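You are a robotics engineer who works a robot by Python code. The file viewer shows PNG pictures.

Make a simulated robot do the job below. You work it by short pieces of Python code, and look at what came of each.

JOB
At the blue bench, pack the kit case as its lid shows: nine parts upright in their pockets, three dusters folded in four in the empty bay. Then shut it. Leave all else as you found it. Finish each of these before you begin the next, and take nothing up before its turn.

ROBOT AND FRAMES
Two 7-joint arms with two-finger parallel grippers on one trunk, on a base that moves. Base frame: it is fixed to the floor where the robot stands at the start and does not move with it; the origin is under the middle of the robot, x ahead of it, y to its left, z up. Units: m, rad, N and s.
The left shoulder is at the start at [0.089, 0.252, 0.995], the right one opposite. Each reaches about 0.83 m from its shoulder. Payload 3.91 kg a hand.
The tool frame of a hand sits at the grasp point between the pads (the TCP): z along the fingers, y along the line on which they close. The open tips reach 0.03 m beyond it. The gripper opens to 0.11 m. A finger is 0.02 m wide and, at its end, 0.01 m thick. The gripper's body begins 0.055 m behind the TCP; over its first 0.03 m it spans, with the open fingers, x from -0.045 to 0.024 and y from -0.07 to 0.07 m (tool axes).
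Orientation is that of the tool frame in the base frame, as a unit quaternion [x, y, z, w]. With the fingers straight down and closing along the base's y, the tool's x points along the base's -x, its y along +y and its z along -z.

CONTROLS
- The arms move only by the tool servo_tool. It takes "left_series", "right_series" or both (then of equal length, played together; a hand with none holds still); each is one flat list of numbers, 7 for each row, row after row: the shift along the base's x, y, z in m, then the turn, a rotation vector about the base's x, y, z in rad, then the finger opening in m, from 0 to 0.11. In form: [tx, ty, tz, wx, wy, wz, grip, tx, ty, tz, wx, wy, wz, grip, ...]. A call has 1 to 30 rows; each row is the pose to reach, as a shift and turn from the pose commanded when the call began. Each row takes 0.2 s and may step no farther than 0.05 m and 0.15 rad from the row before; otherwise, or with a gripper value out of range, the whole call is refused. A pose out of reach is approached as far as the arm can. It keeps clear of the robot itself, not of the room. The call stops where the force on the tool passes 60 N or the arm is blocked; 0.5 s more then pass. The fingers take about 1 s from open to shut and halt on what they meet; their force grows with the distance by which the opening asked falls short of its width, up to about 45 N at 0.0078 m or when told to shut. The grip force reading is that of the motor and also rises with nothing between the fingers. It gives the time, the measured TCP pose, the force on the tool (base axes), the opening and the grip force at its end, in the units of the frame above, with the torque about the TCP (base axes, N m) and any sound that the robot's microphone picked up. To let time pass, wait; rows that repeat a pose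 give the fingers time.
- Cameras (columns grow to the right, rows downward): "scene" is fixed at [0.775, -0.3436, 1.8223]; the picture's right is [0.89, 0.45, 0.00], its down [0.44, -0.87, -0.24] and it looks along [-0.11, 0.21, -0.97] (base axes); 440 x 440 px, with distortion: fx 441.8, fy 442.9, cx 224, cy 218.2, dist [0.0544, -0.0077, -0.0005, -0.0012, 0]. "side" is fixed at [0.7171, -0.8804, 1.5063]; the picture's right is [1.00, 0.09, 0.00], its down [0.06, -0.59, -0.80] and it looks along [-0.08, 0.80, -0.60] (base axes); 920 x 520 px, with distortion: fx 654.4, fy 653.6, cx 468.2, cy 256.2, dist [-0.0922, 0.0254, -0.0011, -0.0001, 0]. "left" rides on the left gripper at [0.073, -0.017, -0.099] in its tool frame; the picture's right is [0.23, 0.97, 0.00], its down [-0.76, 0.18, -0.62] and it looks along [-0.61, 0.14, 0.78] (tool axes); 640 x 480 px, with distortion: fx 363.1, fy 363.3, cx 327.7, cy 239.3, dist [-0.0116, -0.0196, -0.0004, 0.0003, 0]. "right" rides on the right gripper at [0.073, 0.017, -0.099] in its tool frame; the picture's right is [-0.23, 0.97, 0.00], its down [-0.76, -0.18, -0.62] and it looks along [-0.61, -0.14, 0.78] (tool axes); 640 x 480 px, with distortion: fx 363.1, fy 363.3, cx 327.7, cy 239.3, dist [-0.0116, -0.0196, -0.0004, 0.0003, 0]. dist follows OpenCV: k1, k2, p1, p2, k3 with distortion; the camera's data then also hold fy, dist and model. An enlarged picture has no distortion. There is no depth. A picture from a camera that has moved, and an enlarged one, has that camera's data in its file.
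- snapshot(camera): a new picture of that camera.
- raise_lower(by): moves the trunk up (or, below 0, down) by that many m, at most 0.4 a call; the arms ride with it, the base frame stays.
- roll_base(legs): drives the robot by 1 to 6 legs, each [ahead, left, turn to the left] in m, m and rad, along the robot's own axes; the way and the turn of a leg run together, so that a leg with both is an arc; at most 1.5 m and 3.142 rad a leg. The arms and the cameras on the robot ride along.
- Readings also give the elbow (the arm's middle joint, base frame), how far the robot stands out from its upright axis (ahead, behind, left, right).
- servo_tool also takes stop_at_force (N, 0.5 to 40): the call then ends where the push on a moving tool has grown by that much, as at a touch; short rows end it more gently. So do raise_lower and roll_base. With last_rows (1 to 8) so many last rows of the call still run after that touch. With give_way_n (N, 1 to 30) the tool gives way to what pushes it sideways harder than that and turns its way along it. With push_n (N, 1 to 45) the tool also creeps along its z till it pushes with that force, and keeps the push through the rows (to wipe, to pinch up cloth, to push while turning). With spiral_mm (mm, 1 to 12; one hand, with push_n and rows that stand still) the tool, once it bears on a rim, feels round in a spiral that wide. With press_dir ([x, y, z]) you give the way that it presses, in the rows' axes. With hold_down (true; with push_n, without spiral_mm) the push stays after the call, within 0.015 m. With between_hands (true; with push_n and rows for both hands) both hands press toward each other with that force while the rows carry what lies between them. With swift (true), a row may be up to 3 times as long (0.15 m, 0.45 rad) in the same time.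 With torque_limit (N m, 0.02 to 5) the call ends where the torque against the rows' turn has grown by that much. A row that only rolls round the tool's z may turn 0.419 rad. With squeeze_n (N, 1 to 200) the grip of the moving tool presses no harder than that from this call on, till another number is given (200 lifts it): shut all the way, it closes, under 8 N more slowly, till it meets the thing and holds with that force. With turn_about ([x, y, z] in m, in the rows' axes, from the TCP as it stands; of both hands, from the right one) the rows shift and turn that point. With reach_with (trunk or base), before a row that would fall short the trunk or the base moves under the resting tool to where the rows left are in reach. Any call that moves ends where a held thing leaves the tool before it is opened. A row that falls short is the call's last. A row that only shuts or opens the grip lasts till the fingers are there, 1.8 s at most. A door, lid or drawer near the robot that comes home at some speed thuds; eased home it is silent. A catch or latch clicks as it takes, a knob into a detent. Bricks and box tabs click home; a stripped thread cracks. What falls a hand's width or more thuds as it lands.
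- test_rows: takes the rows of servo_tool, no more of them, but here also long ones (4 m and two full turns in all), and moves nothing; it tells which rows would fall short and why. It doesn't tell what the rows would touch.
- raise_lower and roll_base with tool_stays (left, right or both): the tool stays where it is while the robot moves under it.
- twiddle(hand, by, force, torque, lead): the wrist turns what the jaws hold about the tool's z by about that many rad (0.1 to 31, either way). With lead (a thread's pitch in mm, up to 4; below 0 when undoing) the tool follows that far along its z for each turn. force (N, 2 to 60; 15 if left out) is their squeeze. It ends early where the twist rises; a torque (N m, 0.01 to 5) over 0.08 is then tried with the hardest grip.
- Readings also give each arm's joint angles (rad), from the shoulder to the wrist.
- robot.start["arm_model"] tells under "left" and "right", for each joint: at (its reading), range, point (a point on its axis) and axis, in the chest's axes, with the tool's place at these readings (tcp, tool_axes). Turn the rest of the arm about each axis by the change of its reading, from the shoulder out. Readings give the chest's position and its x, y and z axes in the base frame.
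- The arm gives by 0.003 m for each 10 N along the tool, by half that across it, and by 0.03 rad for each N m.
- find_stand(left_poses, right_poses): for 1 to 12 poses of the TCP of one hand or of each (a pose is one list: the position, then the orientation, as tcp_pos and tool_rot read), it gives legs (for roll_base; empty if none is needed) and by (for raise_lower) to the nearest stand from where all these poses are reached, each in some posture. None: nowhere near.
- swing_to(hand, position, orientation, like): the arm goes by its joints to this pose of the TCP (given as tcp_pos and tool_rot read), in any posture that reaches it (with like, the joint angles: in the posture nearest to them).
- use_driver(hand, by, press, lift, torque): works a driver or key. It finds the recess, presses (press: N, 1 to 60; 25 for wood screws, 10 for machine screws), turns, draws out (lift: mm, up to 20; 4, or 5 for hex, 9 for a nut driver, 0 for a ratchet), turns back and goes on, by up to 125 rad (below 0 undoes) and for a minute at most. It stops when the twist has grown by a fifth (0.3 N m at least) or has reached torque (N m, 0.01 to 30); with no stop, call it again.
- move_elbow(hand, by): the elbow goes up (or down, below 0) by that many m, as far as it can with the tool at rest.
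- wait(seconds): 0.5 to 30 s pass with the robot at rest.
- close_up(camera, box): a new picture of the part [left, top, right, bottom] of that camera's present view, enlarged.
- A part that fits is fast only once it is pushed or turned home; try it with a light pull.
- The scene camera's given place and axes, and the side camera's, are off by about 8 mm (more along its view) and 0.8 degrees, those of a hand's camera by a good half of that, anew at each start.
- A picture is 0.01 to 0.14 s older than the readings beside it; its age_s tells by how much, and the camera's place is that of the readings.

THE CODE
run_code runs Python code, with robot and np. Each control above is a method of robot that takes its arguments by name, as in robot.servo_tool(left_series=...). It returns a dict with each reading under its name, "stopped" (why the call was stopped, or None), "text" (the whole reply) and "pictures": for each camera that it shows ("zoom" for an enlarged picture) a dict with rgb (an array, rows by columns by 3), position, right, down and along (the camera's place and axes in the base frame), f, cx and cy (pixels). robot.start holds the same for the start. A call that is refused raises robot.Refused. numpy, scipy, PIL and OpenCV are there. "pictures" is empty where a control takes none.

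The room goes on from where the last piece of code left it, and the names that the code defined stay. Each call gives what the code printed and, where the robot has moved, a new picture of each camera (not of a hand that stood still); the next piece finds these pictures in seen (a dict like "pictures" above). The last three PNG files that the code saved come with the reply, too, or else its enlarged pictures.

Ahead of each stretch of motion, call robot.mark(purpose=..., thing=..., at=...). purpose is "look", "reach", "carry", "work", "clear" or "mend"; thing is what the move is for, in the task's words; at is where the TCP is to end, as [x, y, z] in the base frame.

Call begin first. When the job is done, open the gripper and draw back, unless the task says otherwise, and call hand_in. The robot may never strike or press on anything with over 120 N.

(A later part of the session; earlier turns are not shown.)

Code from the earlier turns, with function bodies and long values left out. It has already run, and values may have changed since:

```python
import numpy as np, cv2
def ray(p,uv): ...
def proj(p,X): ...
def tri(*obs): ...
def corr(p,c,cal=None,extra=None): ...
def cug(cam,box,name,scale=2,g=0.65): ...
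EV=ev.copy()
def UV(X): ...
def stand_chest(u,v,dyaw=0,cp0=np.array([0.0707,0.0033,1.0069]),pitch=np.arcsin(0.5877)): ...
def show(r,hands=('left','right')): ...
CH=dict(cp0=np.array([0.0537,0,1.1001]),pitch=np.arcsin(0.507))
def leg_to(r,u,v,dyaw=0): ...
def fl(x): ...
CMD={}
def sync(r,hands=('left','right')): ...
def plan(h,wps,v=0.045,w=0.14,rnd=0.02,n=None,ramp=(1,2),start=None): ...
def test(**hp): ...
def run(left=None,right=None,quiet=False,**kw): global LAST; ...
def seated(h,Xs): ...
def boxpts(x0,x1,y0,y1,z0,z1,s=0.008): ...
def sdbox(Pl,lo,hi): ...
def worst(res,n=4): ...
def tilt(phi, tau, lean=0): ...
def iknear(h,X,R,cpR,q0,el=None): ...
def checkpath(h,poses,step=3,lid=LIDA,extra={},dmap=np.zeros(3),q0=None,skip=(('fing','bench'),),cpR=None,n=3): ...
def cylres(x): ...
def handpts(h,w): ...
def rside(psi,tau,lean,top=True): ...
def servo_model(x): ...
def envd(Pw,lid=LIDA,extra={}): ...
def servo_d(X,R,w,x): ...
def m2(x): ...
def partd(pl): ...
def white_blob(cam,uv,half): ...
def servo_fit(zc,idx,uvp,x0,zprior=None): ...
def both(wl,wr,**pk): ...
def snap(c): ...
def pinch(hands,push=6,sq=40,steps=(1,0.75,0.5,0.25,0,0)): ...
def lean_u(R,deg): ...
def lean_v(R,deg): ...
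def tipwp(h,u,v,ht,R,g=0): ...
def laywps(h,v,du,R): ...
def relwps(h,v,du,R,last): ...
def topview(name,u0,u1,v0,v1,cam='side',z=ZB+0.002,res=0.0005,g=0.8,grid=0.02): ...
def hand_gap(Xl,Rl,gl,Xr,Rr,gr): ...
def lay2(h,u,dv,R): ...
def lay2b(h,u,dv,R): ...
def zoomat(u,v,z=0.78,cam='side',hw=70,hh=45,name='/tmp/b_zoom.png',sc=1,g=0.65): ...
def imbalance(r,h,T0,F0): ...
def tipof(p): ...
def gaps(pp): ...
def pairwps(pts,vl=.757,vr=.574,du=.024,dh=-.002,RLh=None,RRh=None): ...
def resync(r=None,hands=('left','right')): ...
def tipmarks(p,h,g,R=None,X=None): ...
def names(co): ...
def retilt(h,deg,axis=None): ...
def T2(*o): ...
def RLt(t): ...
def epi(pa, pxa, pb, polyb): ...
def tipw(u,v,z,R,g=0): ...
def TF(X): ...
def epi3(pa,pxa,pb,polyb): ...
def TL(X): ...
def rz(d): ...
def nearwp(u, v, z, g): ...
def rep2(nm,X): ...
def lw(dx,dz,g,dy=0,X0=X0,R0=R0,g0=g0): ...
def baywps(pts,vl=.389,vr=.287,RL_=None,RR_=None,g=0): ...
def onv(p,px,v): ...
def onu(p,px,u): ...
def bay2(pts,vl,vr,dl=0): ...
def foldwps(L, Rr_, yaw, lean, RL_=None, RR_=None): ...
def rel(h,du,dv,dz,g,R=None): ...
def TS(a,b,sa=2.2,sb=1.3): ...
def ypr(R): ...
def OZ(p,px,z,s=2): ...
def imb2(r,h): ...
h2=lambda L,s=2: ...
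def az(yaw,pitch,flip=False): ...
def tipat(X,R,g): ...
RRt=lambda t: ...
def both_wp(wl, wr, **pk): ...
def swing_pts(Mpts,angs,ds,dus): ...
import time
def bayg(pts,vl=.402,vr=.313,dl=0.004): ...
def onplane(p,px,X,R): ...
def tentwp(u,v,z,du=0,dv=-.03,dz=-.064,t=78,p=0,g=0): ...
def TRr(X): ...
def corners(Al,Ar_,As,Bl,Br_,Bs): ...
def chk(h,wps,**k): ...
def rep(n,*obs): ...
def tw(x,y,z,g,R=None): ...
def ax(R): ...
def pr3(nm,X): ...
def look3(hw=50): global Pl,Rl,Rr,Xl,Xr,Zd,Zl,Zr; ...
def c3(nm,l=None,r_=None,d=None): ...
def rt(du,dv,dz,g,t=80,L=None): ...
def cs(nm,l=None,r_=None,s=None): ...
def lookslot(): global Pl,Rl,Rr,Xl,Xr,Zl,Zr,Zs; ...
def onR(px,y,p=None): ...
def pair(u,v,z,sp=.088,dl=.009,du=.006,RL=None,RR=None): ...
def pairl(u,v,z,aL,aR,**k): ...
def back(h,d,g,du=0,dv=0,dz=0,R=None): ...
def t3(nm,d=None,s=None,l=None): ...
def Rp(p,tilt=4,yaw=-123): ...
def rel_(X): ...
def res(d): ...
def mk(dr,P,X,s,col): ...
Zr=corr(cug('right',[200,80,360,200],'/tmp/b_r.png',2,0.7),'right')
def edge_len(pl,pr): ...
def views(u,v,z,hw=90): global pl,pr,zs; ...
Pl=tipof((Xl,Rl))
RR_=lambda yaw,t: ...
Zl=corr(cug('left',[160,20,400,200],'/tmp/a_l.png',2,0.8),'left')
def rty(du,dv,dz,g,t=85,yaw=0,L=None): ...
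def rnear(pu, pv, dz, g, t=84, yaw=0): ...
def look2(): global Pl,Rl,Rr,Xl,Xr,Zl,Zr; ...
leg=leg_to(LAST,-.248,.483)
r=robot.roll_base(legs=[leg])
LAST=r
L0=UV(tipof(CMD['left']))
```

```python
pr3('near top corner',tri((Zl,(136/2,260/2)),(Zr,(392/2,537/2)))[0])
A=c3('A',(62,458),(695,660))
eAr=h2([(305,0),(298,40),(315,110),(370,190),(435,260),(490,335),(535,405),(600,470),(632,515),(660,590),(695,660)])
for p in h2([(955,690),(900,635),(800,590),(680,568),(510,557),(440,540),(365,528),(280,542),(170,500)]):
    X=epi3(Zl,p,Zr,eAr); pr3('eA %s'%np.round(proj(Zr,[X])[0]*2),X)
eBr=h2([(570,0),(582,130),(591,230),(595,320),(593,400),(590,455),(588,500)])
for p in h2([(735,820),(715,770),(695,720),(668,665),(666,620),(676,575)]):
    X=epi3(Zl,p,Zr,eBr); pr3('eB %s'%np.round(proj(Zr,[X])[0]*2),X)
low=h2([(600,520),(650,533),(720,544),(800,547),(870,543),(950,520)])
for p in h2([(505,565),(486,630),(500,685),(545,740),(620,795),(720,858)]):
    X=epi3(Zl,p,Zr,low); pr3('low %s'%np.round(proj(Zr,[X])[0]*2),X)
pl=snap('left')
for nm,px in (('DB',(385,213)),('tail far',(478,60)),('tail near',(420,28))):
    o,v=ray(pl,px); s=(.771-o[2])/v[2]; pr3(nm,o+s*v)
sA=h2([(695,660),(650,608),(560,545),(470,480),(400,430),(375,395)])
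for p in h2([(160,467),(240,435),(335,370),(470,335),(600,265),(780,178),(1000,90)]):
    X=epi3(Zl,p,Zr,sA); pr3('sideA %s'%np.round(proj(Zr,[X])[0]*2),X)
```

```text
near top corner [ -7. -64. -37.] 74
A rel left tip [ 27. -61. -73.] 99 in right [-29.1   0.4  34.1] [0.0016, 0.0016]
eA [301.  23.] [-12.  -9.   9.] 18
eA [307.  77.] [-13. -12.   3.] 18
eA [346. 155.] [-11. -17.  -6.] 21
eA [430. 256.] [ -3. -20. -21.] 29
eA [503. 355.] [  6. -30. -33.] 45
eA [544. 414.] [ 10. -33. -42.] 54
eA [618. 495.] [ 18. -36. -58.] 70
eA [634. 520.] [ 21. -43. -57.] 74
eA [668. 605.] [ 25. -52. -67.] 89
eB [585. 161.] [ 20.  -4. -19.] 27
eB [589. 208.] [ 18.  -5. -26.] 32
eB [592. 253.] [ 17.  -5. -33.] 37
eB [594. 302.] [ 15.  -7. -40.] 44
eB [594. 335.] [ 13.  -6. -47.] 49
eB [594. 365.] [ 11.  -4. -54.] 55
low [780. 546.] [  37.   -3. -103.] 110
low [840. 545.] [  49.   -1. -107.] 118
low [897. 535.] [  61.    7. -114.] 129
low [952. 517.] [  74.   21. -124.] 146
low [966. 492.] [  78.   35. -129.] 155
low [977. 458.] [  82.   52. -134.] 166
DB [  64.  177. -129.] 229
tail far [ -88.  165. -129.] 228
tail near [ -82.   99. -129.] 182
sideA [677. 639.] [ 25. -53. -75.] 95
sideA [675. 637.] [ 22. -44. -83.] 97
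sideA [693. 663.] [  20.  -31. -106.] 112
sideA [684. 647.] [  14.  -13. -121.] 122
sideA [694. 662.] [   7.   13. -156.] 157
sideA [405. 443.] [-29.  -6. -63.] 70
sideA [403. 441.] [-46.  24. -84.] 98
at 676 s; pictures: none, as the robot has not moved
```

```python
OFF=np.array([.003,-.001,.004])
def rn(pu,pv,dz,g,t=84,yaw=0): return rnear(pu+OFF[0],pv+OFF[1],dz+OFF[2],g,t,yaw)
for t_ in (80,86,92):
    print(t_,[int(1000*hand_gap(*CMD['left'],*rn(pu,pv,dz,g,t_,yw))[0]) for pu,pv,dz,g,yw in ((.029,-.02,-.035,.05,10),(.009,.010,-.036,.05,10),(.009,.010,-.040,.05,10),(.009,.01,-.036,.05,0),(.016,.004,-.036,.01,0),(.016,.004,-.036,.01,15),(.016,.0,-.05,.01,20))])
    checkpath('right',[rn(.029,-.055,-.035,.05,t_,10),rn(.009,.010,-.036,.05,t_,10),rn(.014,-.003,-.072,.01,t_,20)],1)
```

```text
80 [25, 4, 5, 2, 3, 4, 15]
0 [231. 328. 874.] e0.000 m0.80 el [-0.01  0.    0.91] [('body-case', 34), ('fore-case', 51), ('wrist-case', 54)]
1 [211. 393. 873.] e0.000 m0.79 el [-0.    0.02  0.9 ] [('body-case', 34), ('wrist-case', 52), ('fore-case', 54)]
2 [201. 378. 837.] e0.000 m0.73 el [0.   0.04 0.89] [('body-case', 1), ('wrist-case', 17), ('fore-case', 18)]
86 [26, 14, 17, 14, 16, 17, 30]
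0 [231. 327. 871.] e0.000 m0.77 el [-0.02  0.01  0.9 ] [('body-case', 24), ('wrist-case', 31), ('fore-case', 32)]
1 [211. 392. 870.] e0.000 m0.83 el [-0.01  0.03  0.89] [('body-case', 25), ('wrist-case', 30), ('fore-case', 37)]
2 [201. 378. 834.] e0.000 m0.69 el [0.   0.05 0.88] [('wrist-case', -4), ('body-case', -2), ('fore-case', 1)]
92 [26, 18, 22, 18, 18, 18, 32]
0 [231. 327. 868.] e0.000 m0.74 el [-0.02  0.02  0.89] [('wrist-case', 9), ('body-case', 14), ('fore-case', 15)]
1 [211. 392. 867.] e0.000 m0.88 el [-0.02  0.04  0.87] [('wrist-case', 7), ('body-case', 13), ('fore-case', 21)]
2 [201. 378. 831.] e0.000 m0.65 el [-0.    0.05  0.87] [('wrist-case', -25), ('fore-case', -14), ('body-case', -3)]
at 676 s; pictures: none, as the robot has not moved
```

```python
wr=[rn(.006,-.060,-.034,.056,83,5),rn(.030,-.054,-.034,.052,85,4),rn(.029,-.022,-.034,.050,86,2),rn(.009,-.016,-.036,.050,86,0)]
pr_=plan('right',wr,v=0.012,w=0.1,rnd=0.008)
print(len(pr_),[int(1000*hand_gap(*CMD['left'],*p)[0]) for p in pr_])
t=test(right=pr_); print(t); assert 'every row' in t
checkpath('right',pr_,step=3)
robot.mark(purpose='work',thing='far flap of the pink duster',at=fl(pr_[-1][0]))
r=run(right=pr_); time.sleep(1)
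look2()
```

```text
9 [56, 52, 52, 47, 37, 28, 22, 20, 19]
every row is in reach
0 [205. 319. 868.] e0.000 m0.76 el [-0.05 -0.02  0.92] [('body-case', 33), ('wrist-case', 49), ('fing-case', 51)]
3 [230. 331. 873.] e0.000 m0.85 el [-0.03 -0.    0.9 ] [('body-case', 27), ('wrist-case', 35), ('fore-case', 46)]
6 [219. 359. 871.] e0.000 m0.76 el [-0.04  0.    0.89] [('body-case', 26), ('wrist-case', 34), ('fore-case', 52)]
8 [207. 362. 870.] e0.000 m0.70 el [-0.05 -0.    0.89] [('body-case', 32), ('wrist-case', 39), ('fing-case', 55)]
t=678.3 stopped=None
  right uvz [206.6 361.2 870.5] ypr [-86.6 -86.1   3.5] w 0.0514 gf 0.0 F [-1.2, -0.3, 0.3] q [ 1.    0.83 -0.76  1.81 -0.77  0.9  -1.48] el [-0.05 -0.    0.89]
   > right joints allow a turn about the tool's z of: [5.585, -1.745]
at 679 s; pictures: scene, right, side, a_l.png, b_r.png
```

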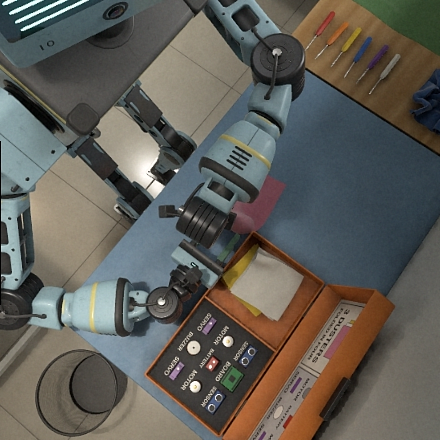

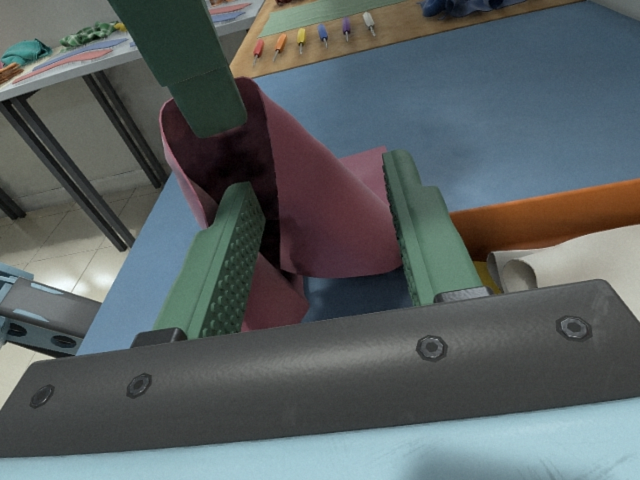

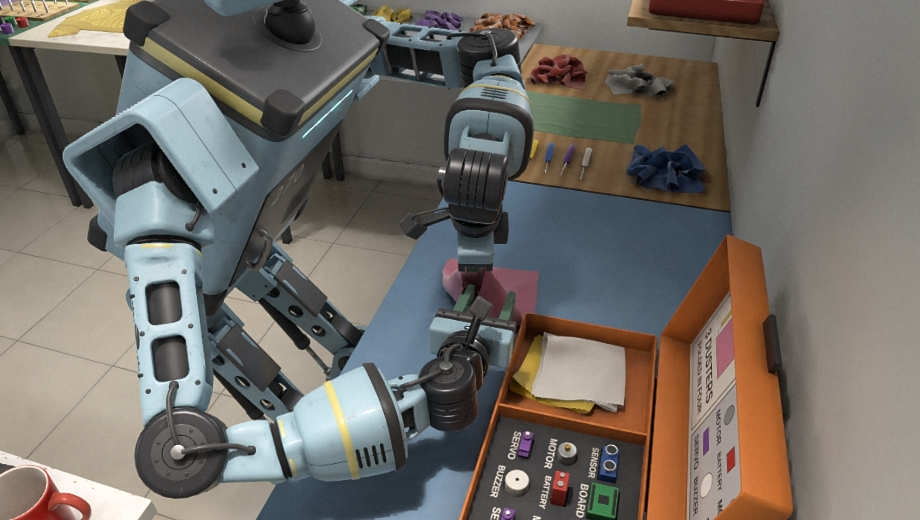

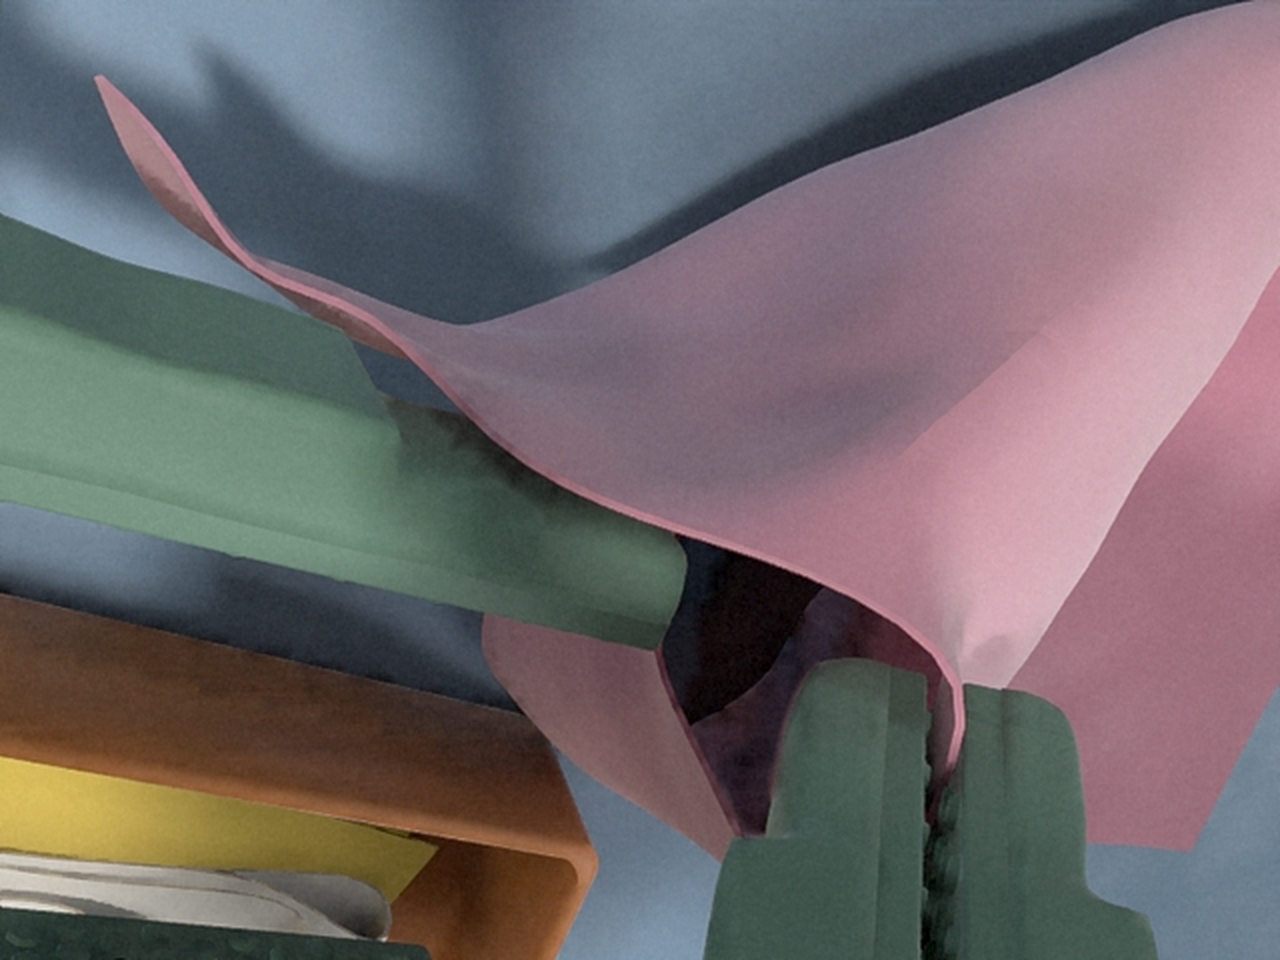

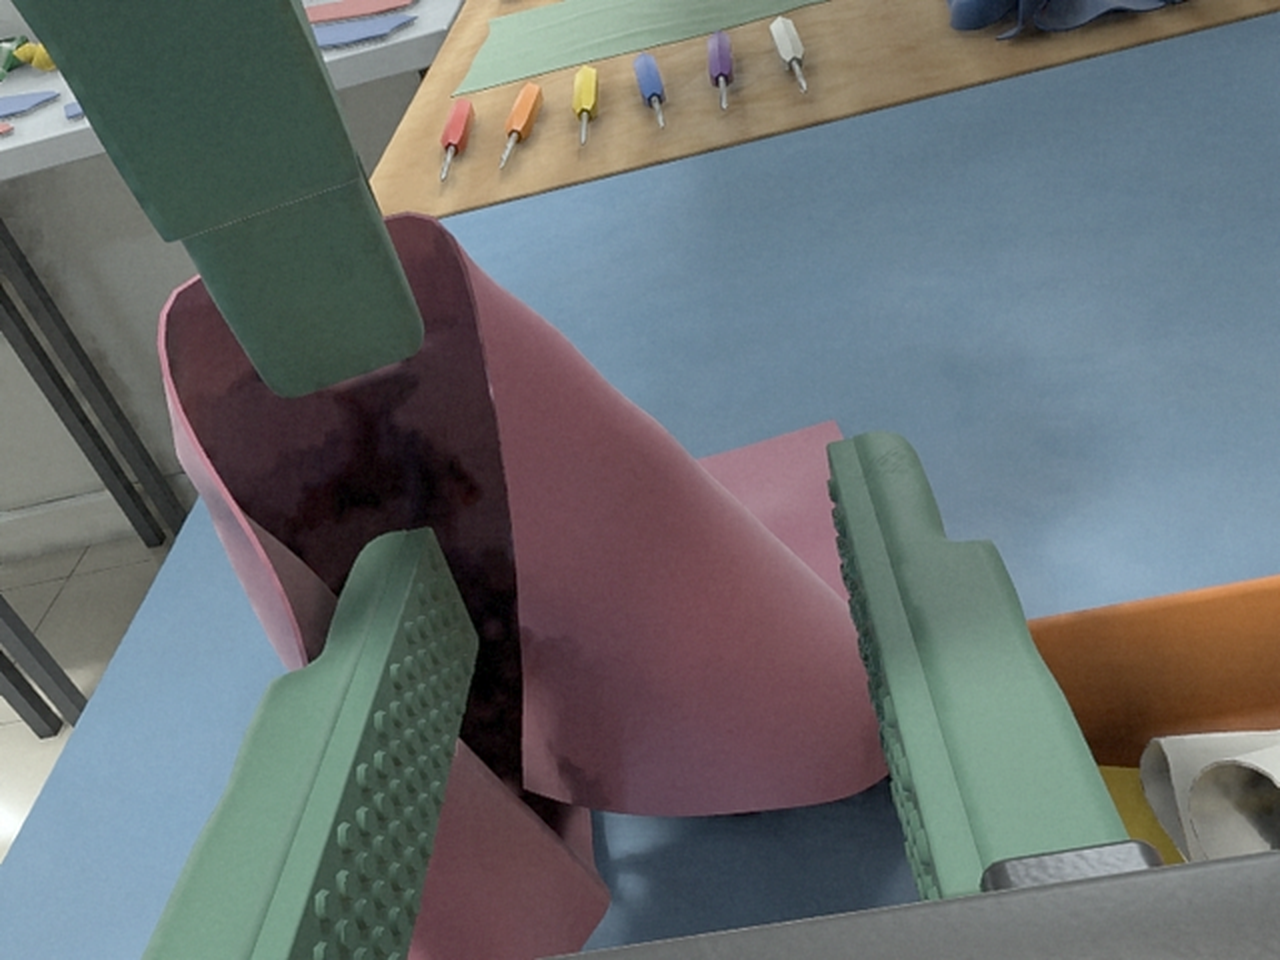

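```python
pr3('near top corner',tri((Zl,(657/2,650/2)),(Zr,(432/2,530/2)))[0])
eBr=h2([(440,220),(472,280),(490,380),(505,470),(515,560),(522,660),(524,790)])
for p in h2([(735,830),(712,770),(692,725),(672,680),(662,655)]):
    X=epi3(Zl,p,Zr,eBr); pr3('eB %s %s'%(np.round(proj(Zr,[X])[0]*2),TRr(X)),X)
o,v=ray(Zr,(524/2,790/2))
for z in (-.07,-.08,-.09,-.10):
    s=(Pl[2]+z-o[2])/v[2]; X=o+s*v; pr3('B ray %s'%TRr(X),X)
```

```text
near top corner [  9. -14. -26.] 31
eB [498. 424.] [ 14.6 -16.4  38.7] [ 21.  -3. -18.] 27
eB [506. 479.] [  6.4 -17.9  38.7] [ 19.  -4. -26.] 32
eB [511. 521.] [  0.2 -19.2  38.2] [ 18.  -5. -32.] 37
eB [515. 562.] [ -6.3 -20.6  37.7] [ 16.  -6. -38.] 42
eB [517. 583.] [ -9.8 -21.5  37.4] [ 16.  -6. -42.] 45
B ray [-38.8 -28.1  23.7] [  9. -22. -70.] 74
B ray [-48.1 -32.3  34.2] [  5. -12. -80.] 81
B ray [-57.4 -36.5  44.7] [  1.  -2. -90.] 90
B ray [-66.7 -40.7  55.1] [  -3.    8. -100.] 100
at 679 s; pictures: none, as the robot has not moved
```

```python
wr=[rn(.008,.013,-.037,.050,87,0),rn(.012,.014,-.038,.048,87,-3),rn(.021,.009,-.039,.034,87,-8),rn(.023,.004,-.040,.020,87,-6),rn(.021,.000,-.041,.012,87,0)]
pr_=plan('right',wr[:2],v=0.012,w=0.1,rnd=0.004,ramp=(1,1))+[list(rn(.017,.012,-.0385,.042,87,-6)),list(wr[2]),list(rn(.023,.006,-.040,.026,87,-8)),list(rn(.023,.003,-.040,.019,87,-6)),list(rn(.022,.001,-.041,.014,87,-3)),list(wr[4])]
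print(len(pr_),[int(1000*hand_gap(*CMD['left'],*p)[0]) for p in pr_])
t=test(right=pr_); print(t); assert 'every row' in t
checkpath('right',pr_,step=3)
r=run(right=pr_); time.sleep(1)
look2()
```

```text
10 [18, 18, 17, 17, 18, 19, 21, 22, 23, 23]
every row is in reach
0 [207. 368. 870.] e0.000 m0.70 el [-0.05  0.    0.89] [('body-case', 32), ('wrist-case', 38), ('fing-case', 54)]
3 [208. 390. 868.] e0.000 m0.67 el [-0.04  0.01  0.88] [('body-case', 32), ('wrist-case', 39), ('fore-bench', 51)]
6 [205. 382. 866.] e0.000 m0.61 el [-0.06 -0.    0.88] [('body-case', 37), ('wrist-case', 49), ('fore-bench', 50)]
9 [200. 378. 865.] e0.000 m0.69 el [-0.05  0.01  0.88] [('body-case', 34), ('wrist-case', 35), ('fore-bench', 49)]
t=681.2 stopped=None
  right uvz [199.9 376.5 864.8] ypr [-90.5 -87.1  -0.4] w 0.0115 gf 0.1 F [-0.9, -0.3, 0.2] q [ 0.98  0.8  -0.76  1.83 -0.79  0.87 -1.48] el [-0.05  0.01  0.88]
   > right joints allow a turn about the tool's z of: [5.76, -1.745]
at 681 s; pictures: scene, right, side, a_l.png, b_r.png
```

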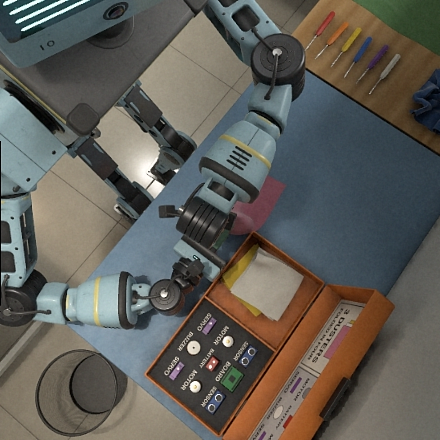

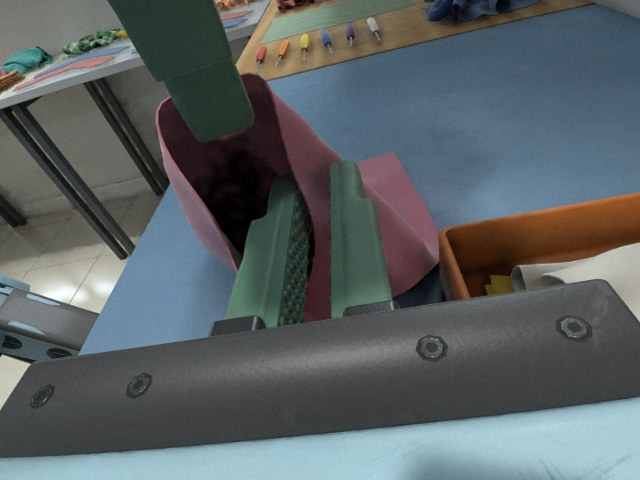

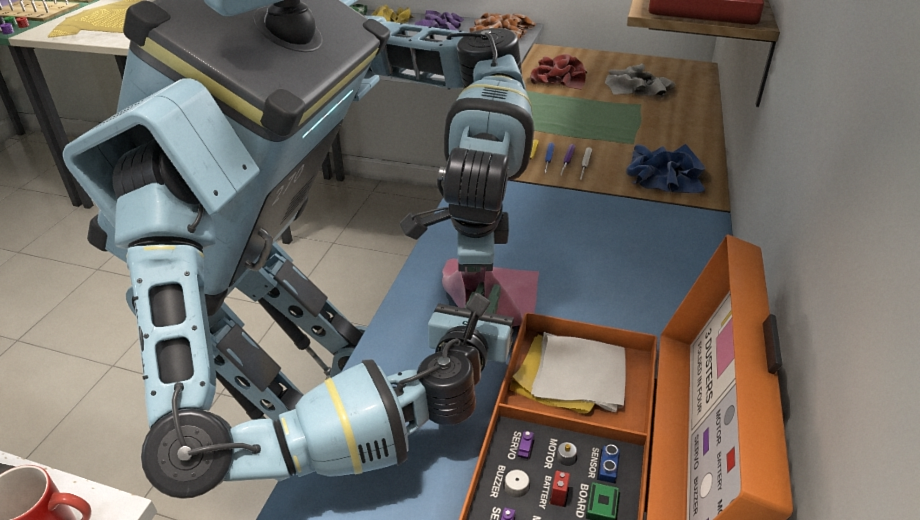

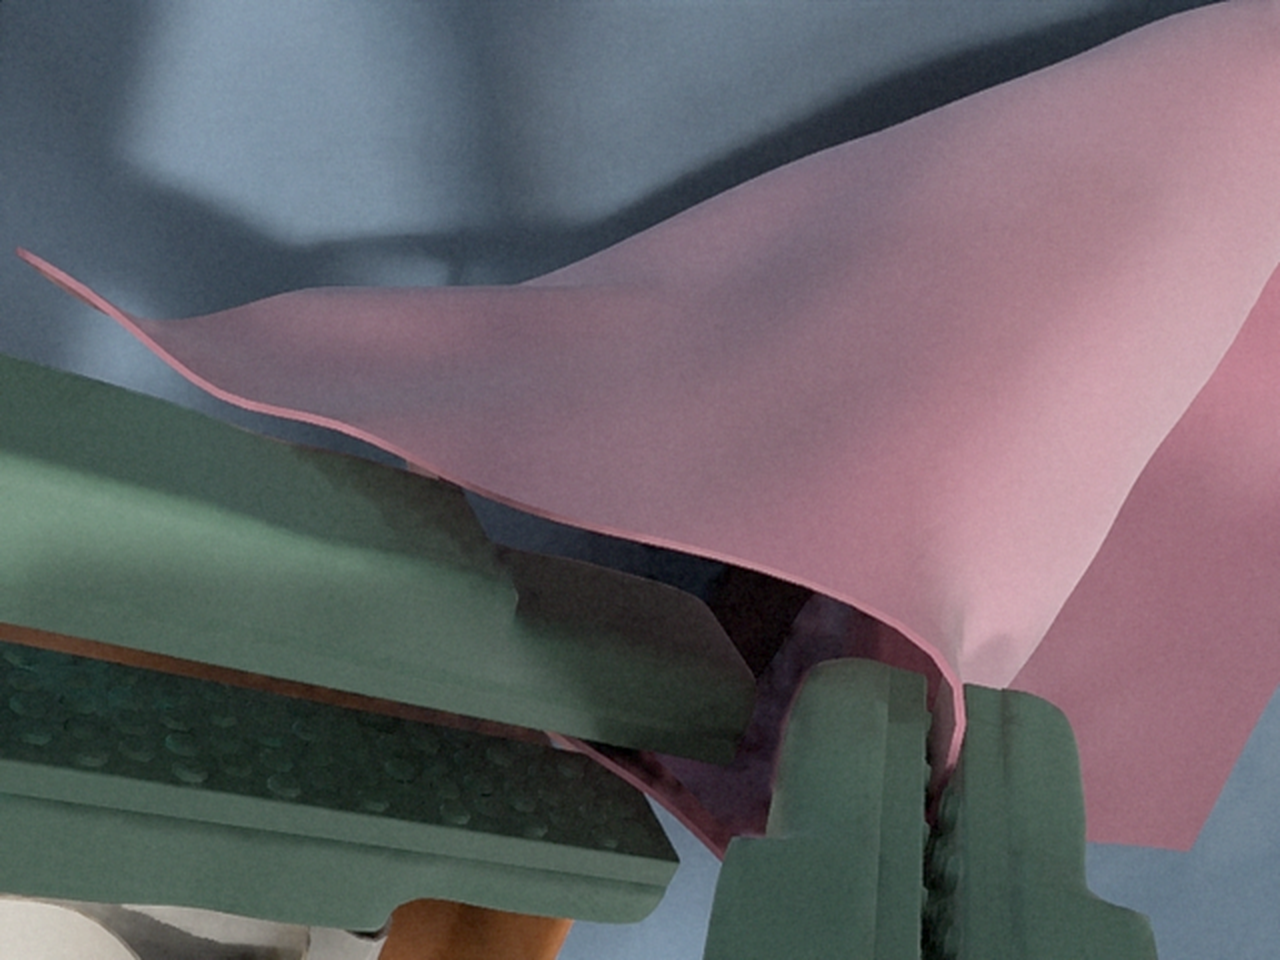

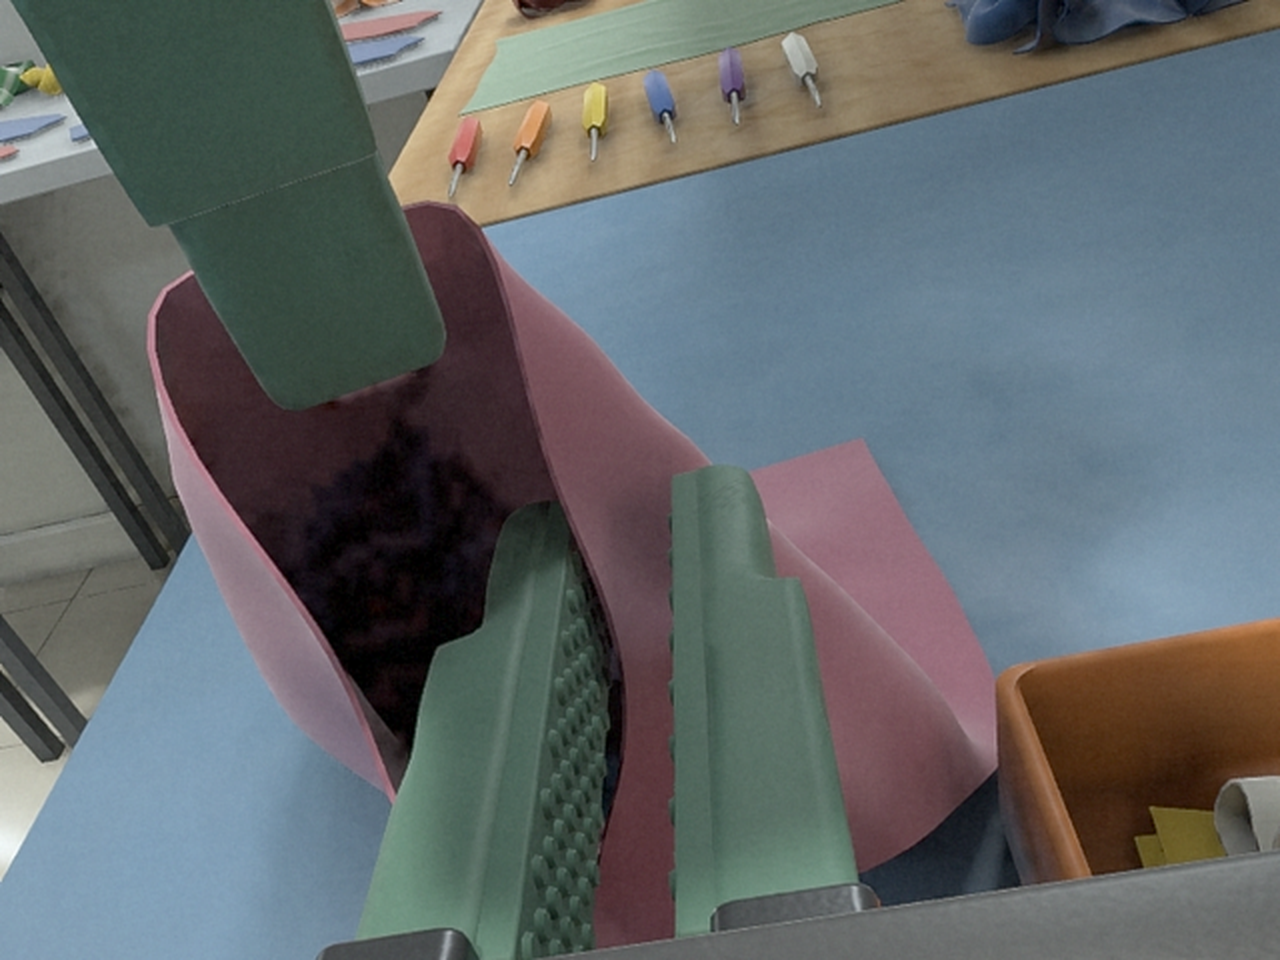

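```python
Zs=zoomat(.20,.365,.83,'scene',24,24,'/tmp/c_s.png',2,0.6)
Zl2=corr(cug('left',[160,100,260,175],'/tmp/a_l.png',2,0.6),'left')
o,v=ray(Zl,(408/2,462/2))
for z in (-.07,-.08,-.09,-.10):
    s=(Pl[2]+z-o[2])/v[2]; X=o+s*v; pr3('ray %s %s'%(TRr(X),np.round(proj(Zs,[X])[0]*2)),X)
o,v=ray(Zl,(20/2,252/2))
for z in (-.06,-.07,-.08):
    s=(Pl[2]+z-o[2])/v[2]; X=o+s*v; pr3('A ray %s %s'%(TRr(X),np.round(proj(Zs,[X])[0]*2)),X)
```

```text
ray [-34.8 -15.7  -0.1] [388. 306.] [ 14. -30. -70.] 77
ray [-44.6 -11.8   3.4] [427. 324.] [ 18. -27. -80.] 86
ray [-54.5  -7.9   6.9] [466. 341.] [ 22. -24. -90.] 96
ray [-64.3  -4.   10.4] [504. 358.] [  26.  -21. -100.] 105
A ray [-26.9 -27.1 -40.6] [119. 482.] [  3. -69. -60.] 92
A ray [-36.8 -23.7 -39.3] [148. 510.] [  6. -69. -70.] 98
A ray [-46.8 -20.3 -38. ] [176. 537.] [ 10. -68. -80.] 105
at 681 s; pictures: c_s.png, a_l.png
```

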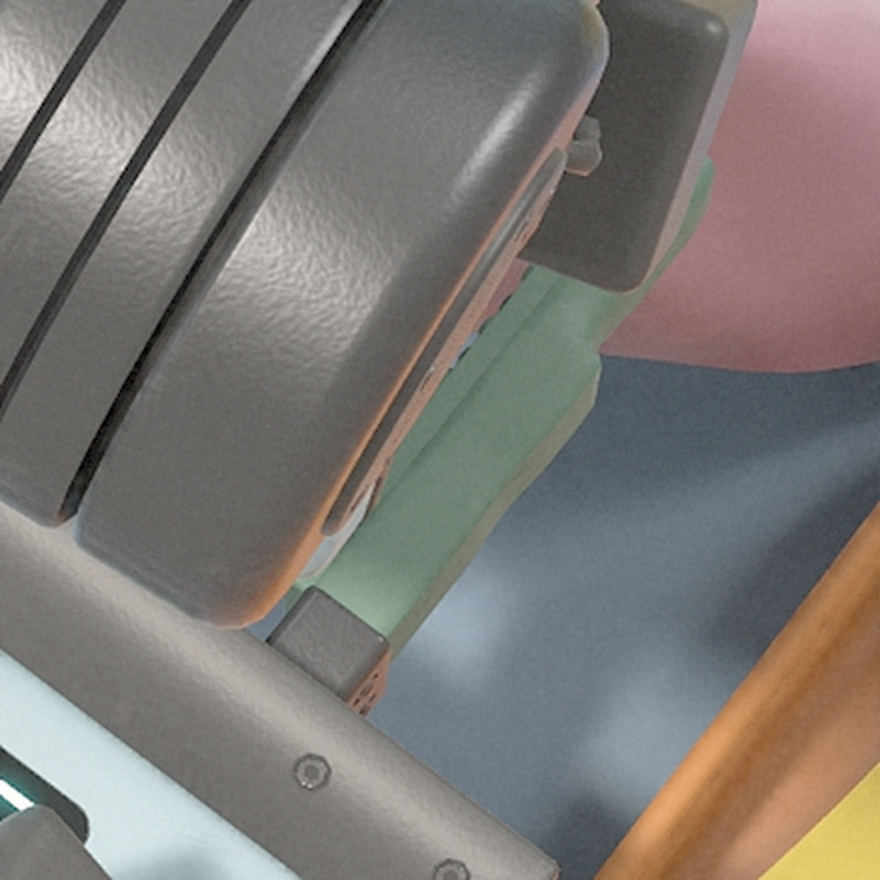

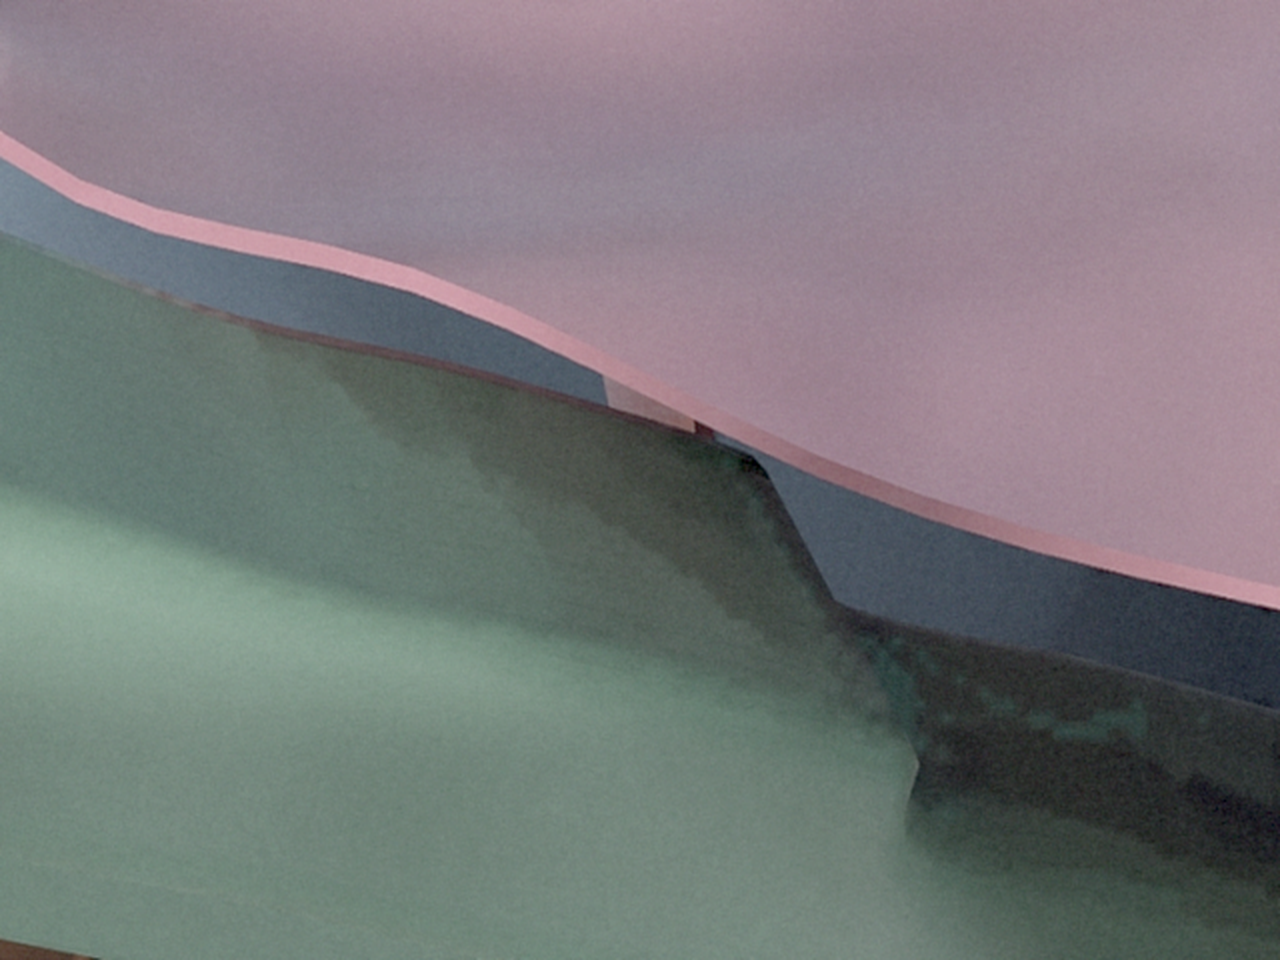

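```python
Rl0=CMD['left'][1]; L00=L0.copy()
La=L00+np.array([.004,0,.006]); Lb=L00+np.array([.010,.001,.016])
def rnL(L,pu,pv,dz,g,t,yaw):
    a=np.radians(yaw); return rty(pu+OFF[0]+g/2*np.cos(a),pv+OFF[1]+g/2*np.sin(a),dz+OFF[2],g,t,yaw,L)
wl=[tipw(*La,Rl0),tipw(*Lb,Rl0)]
wr=[rnL(La,.020,.000,-.056,.012,83,-4),rnL(Lb,.016,-.006,-.075,.011,78,-4)]
pp=both_wp(wl,wr,v=0.005,w=0.06,sm=0.4)
print(len(pp['left']),gaps(pp)); t=test(**pp); print(t); assert 'every row' in t
checkpath('right',pp['right'],step=3)
r=run(**pp); L0=UV(tipof(CMD['left'])); time.sleep(1)
look2()
Zs=zoomat(.20,.365,.83,'scene',30,30,'/tmp/c_s.png',2,0.6)
```

```text
6 [(26, 51), (25, 57), (24, 62), (24, 68), (25, 73), (25, 75)]
every row is in reach
0 [200. 377. 862.] e0.000 m0.67 el [-0.05  0.    0.89] [('body-case', 34), ('wrist-case', 39), ('fore-bench', 51)]
3 [202. 375. 854.] e0.000 m0.62 el [-0.05 -0.01  0.9 ] [('body-case', 35), ('fing-case', 45), ('body-bench', 50)]
5 [203. 373. 851.] e0.000 m0.62 el [-0.05 -0.01  0.9 ] [('body-case', 34), ('fing-case', 42), ('body-bench', 50)]
t=682.7 stopped=None
  left uvz [183.5 394.9 940.2] ypr [16.6 -0.3 23.2] w 0.0018 gf 44.9 F [1.8, -0.2, -1.7] q [ 2.2  -0.24 -1.64  1.2  -1.37  1.92 -1.4 ] el [0.14 0.62 1.13]
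  right uvz [203.2 372.  850.3] ypr [-93.8 -78.3   0.1] w 0.0115 gf 0.1 F [-1.2, -0.2, 0.5] q [ 1.05  0.88 -0.87  1.89 -0.92  0.74 -1.35] el [-0.04 -0.01  0.91]
   > left joints allow a turn about the tool's z of: [1.571, 0.0] | right joints allow a turn about the tool's z of: [5.76, -1.92]
at 683 s; pictures: scene, right, left, side, a_l.png, b_r.png, c_s.png
```

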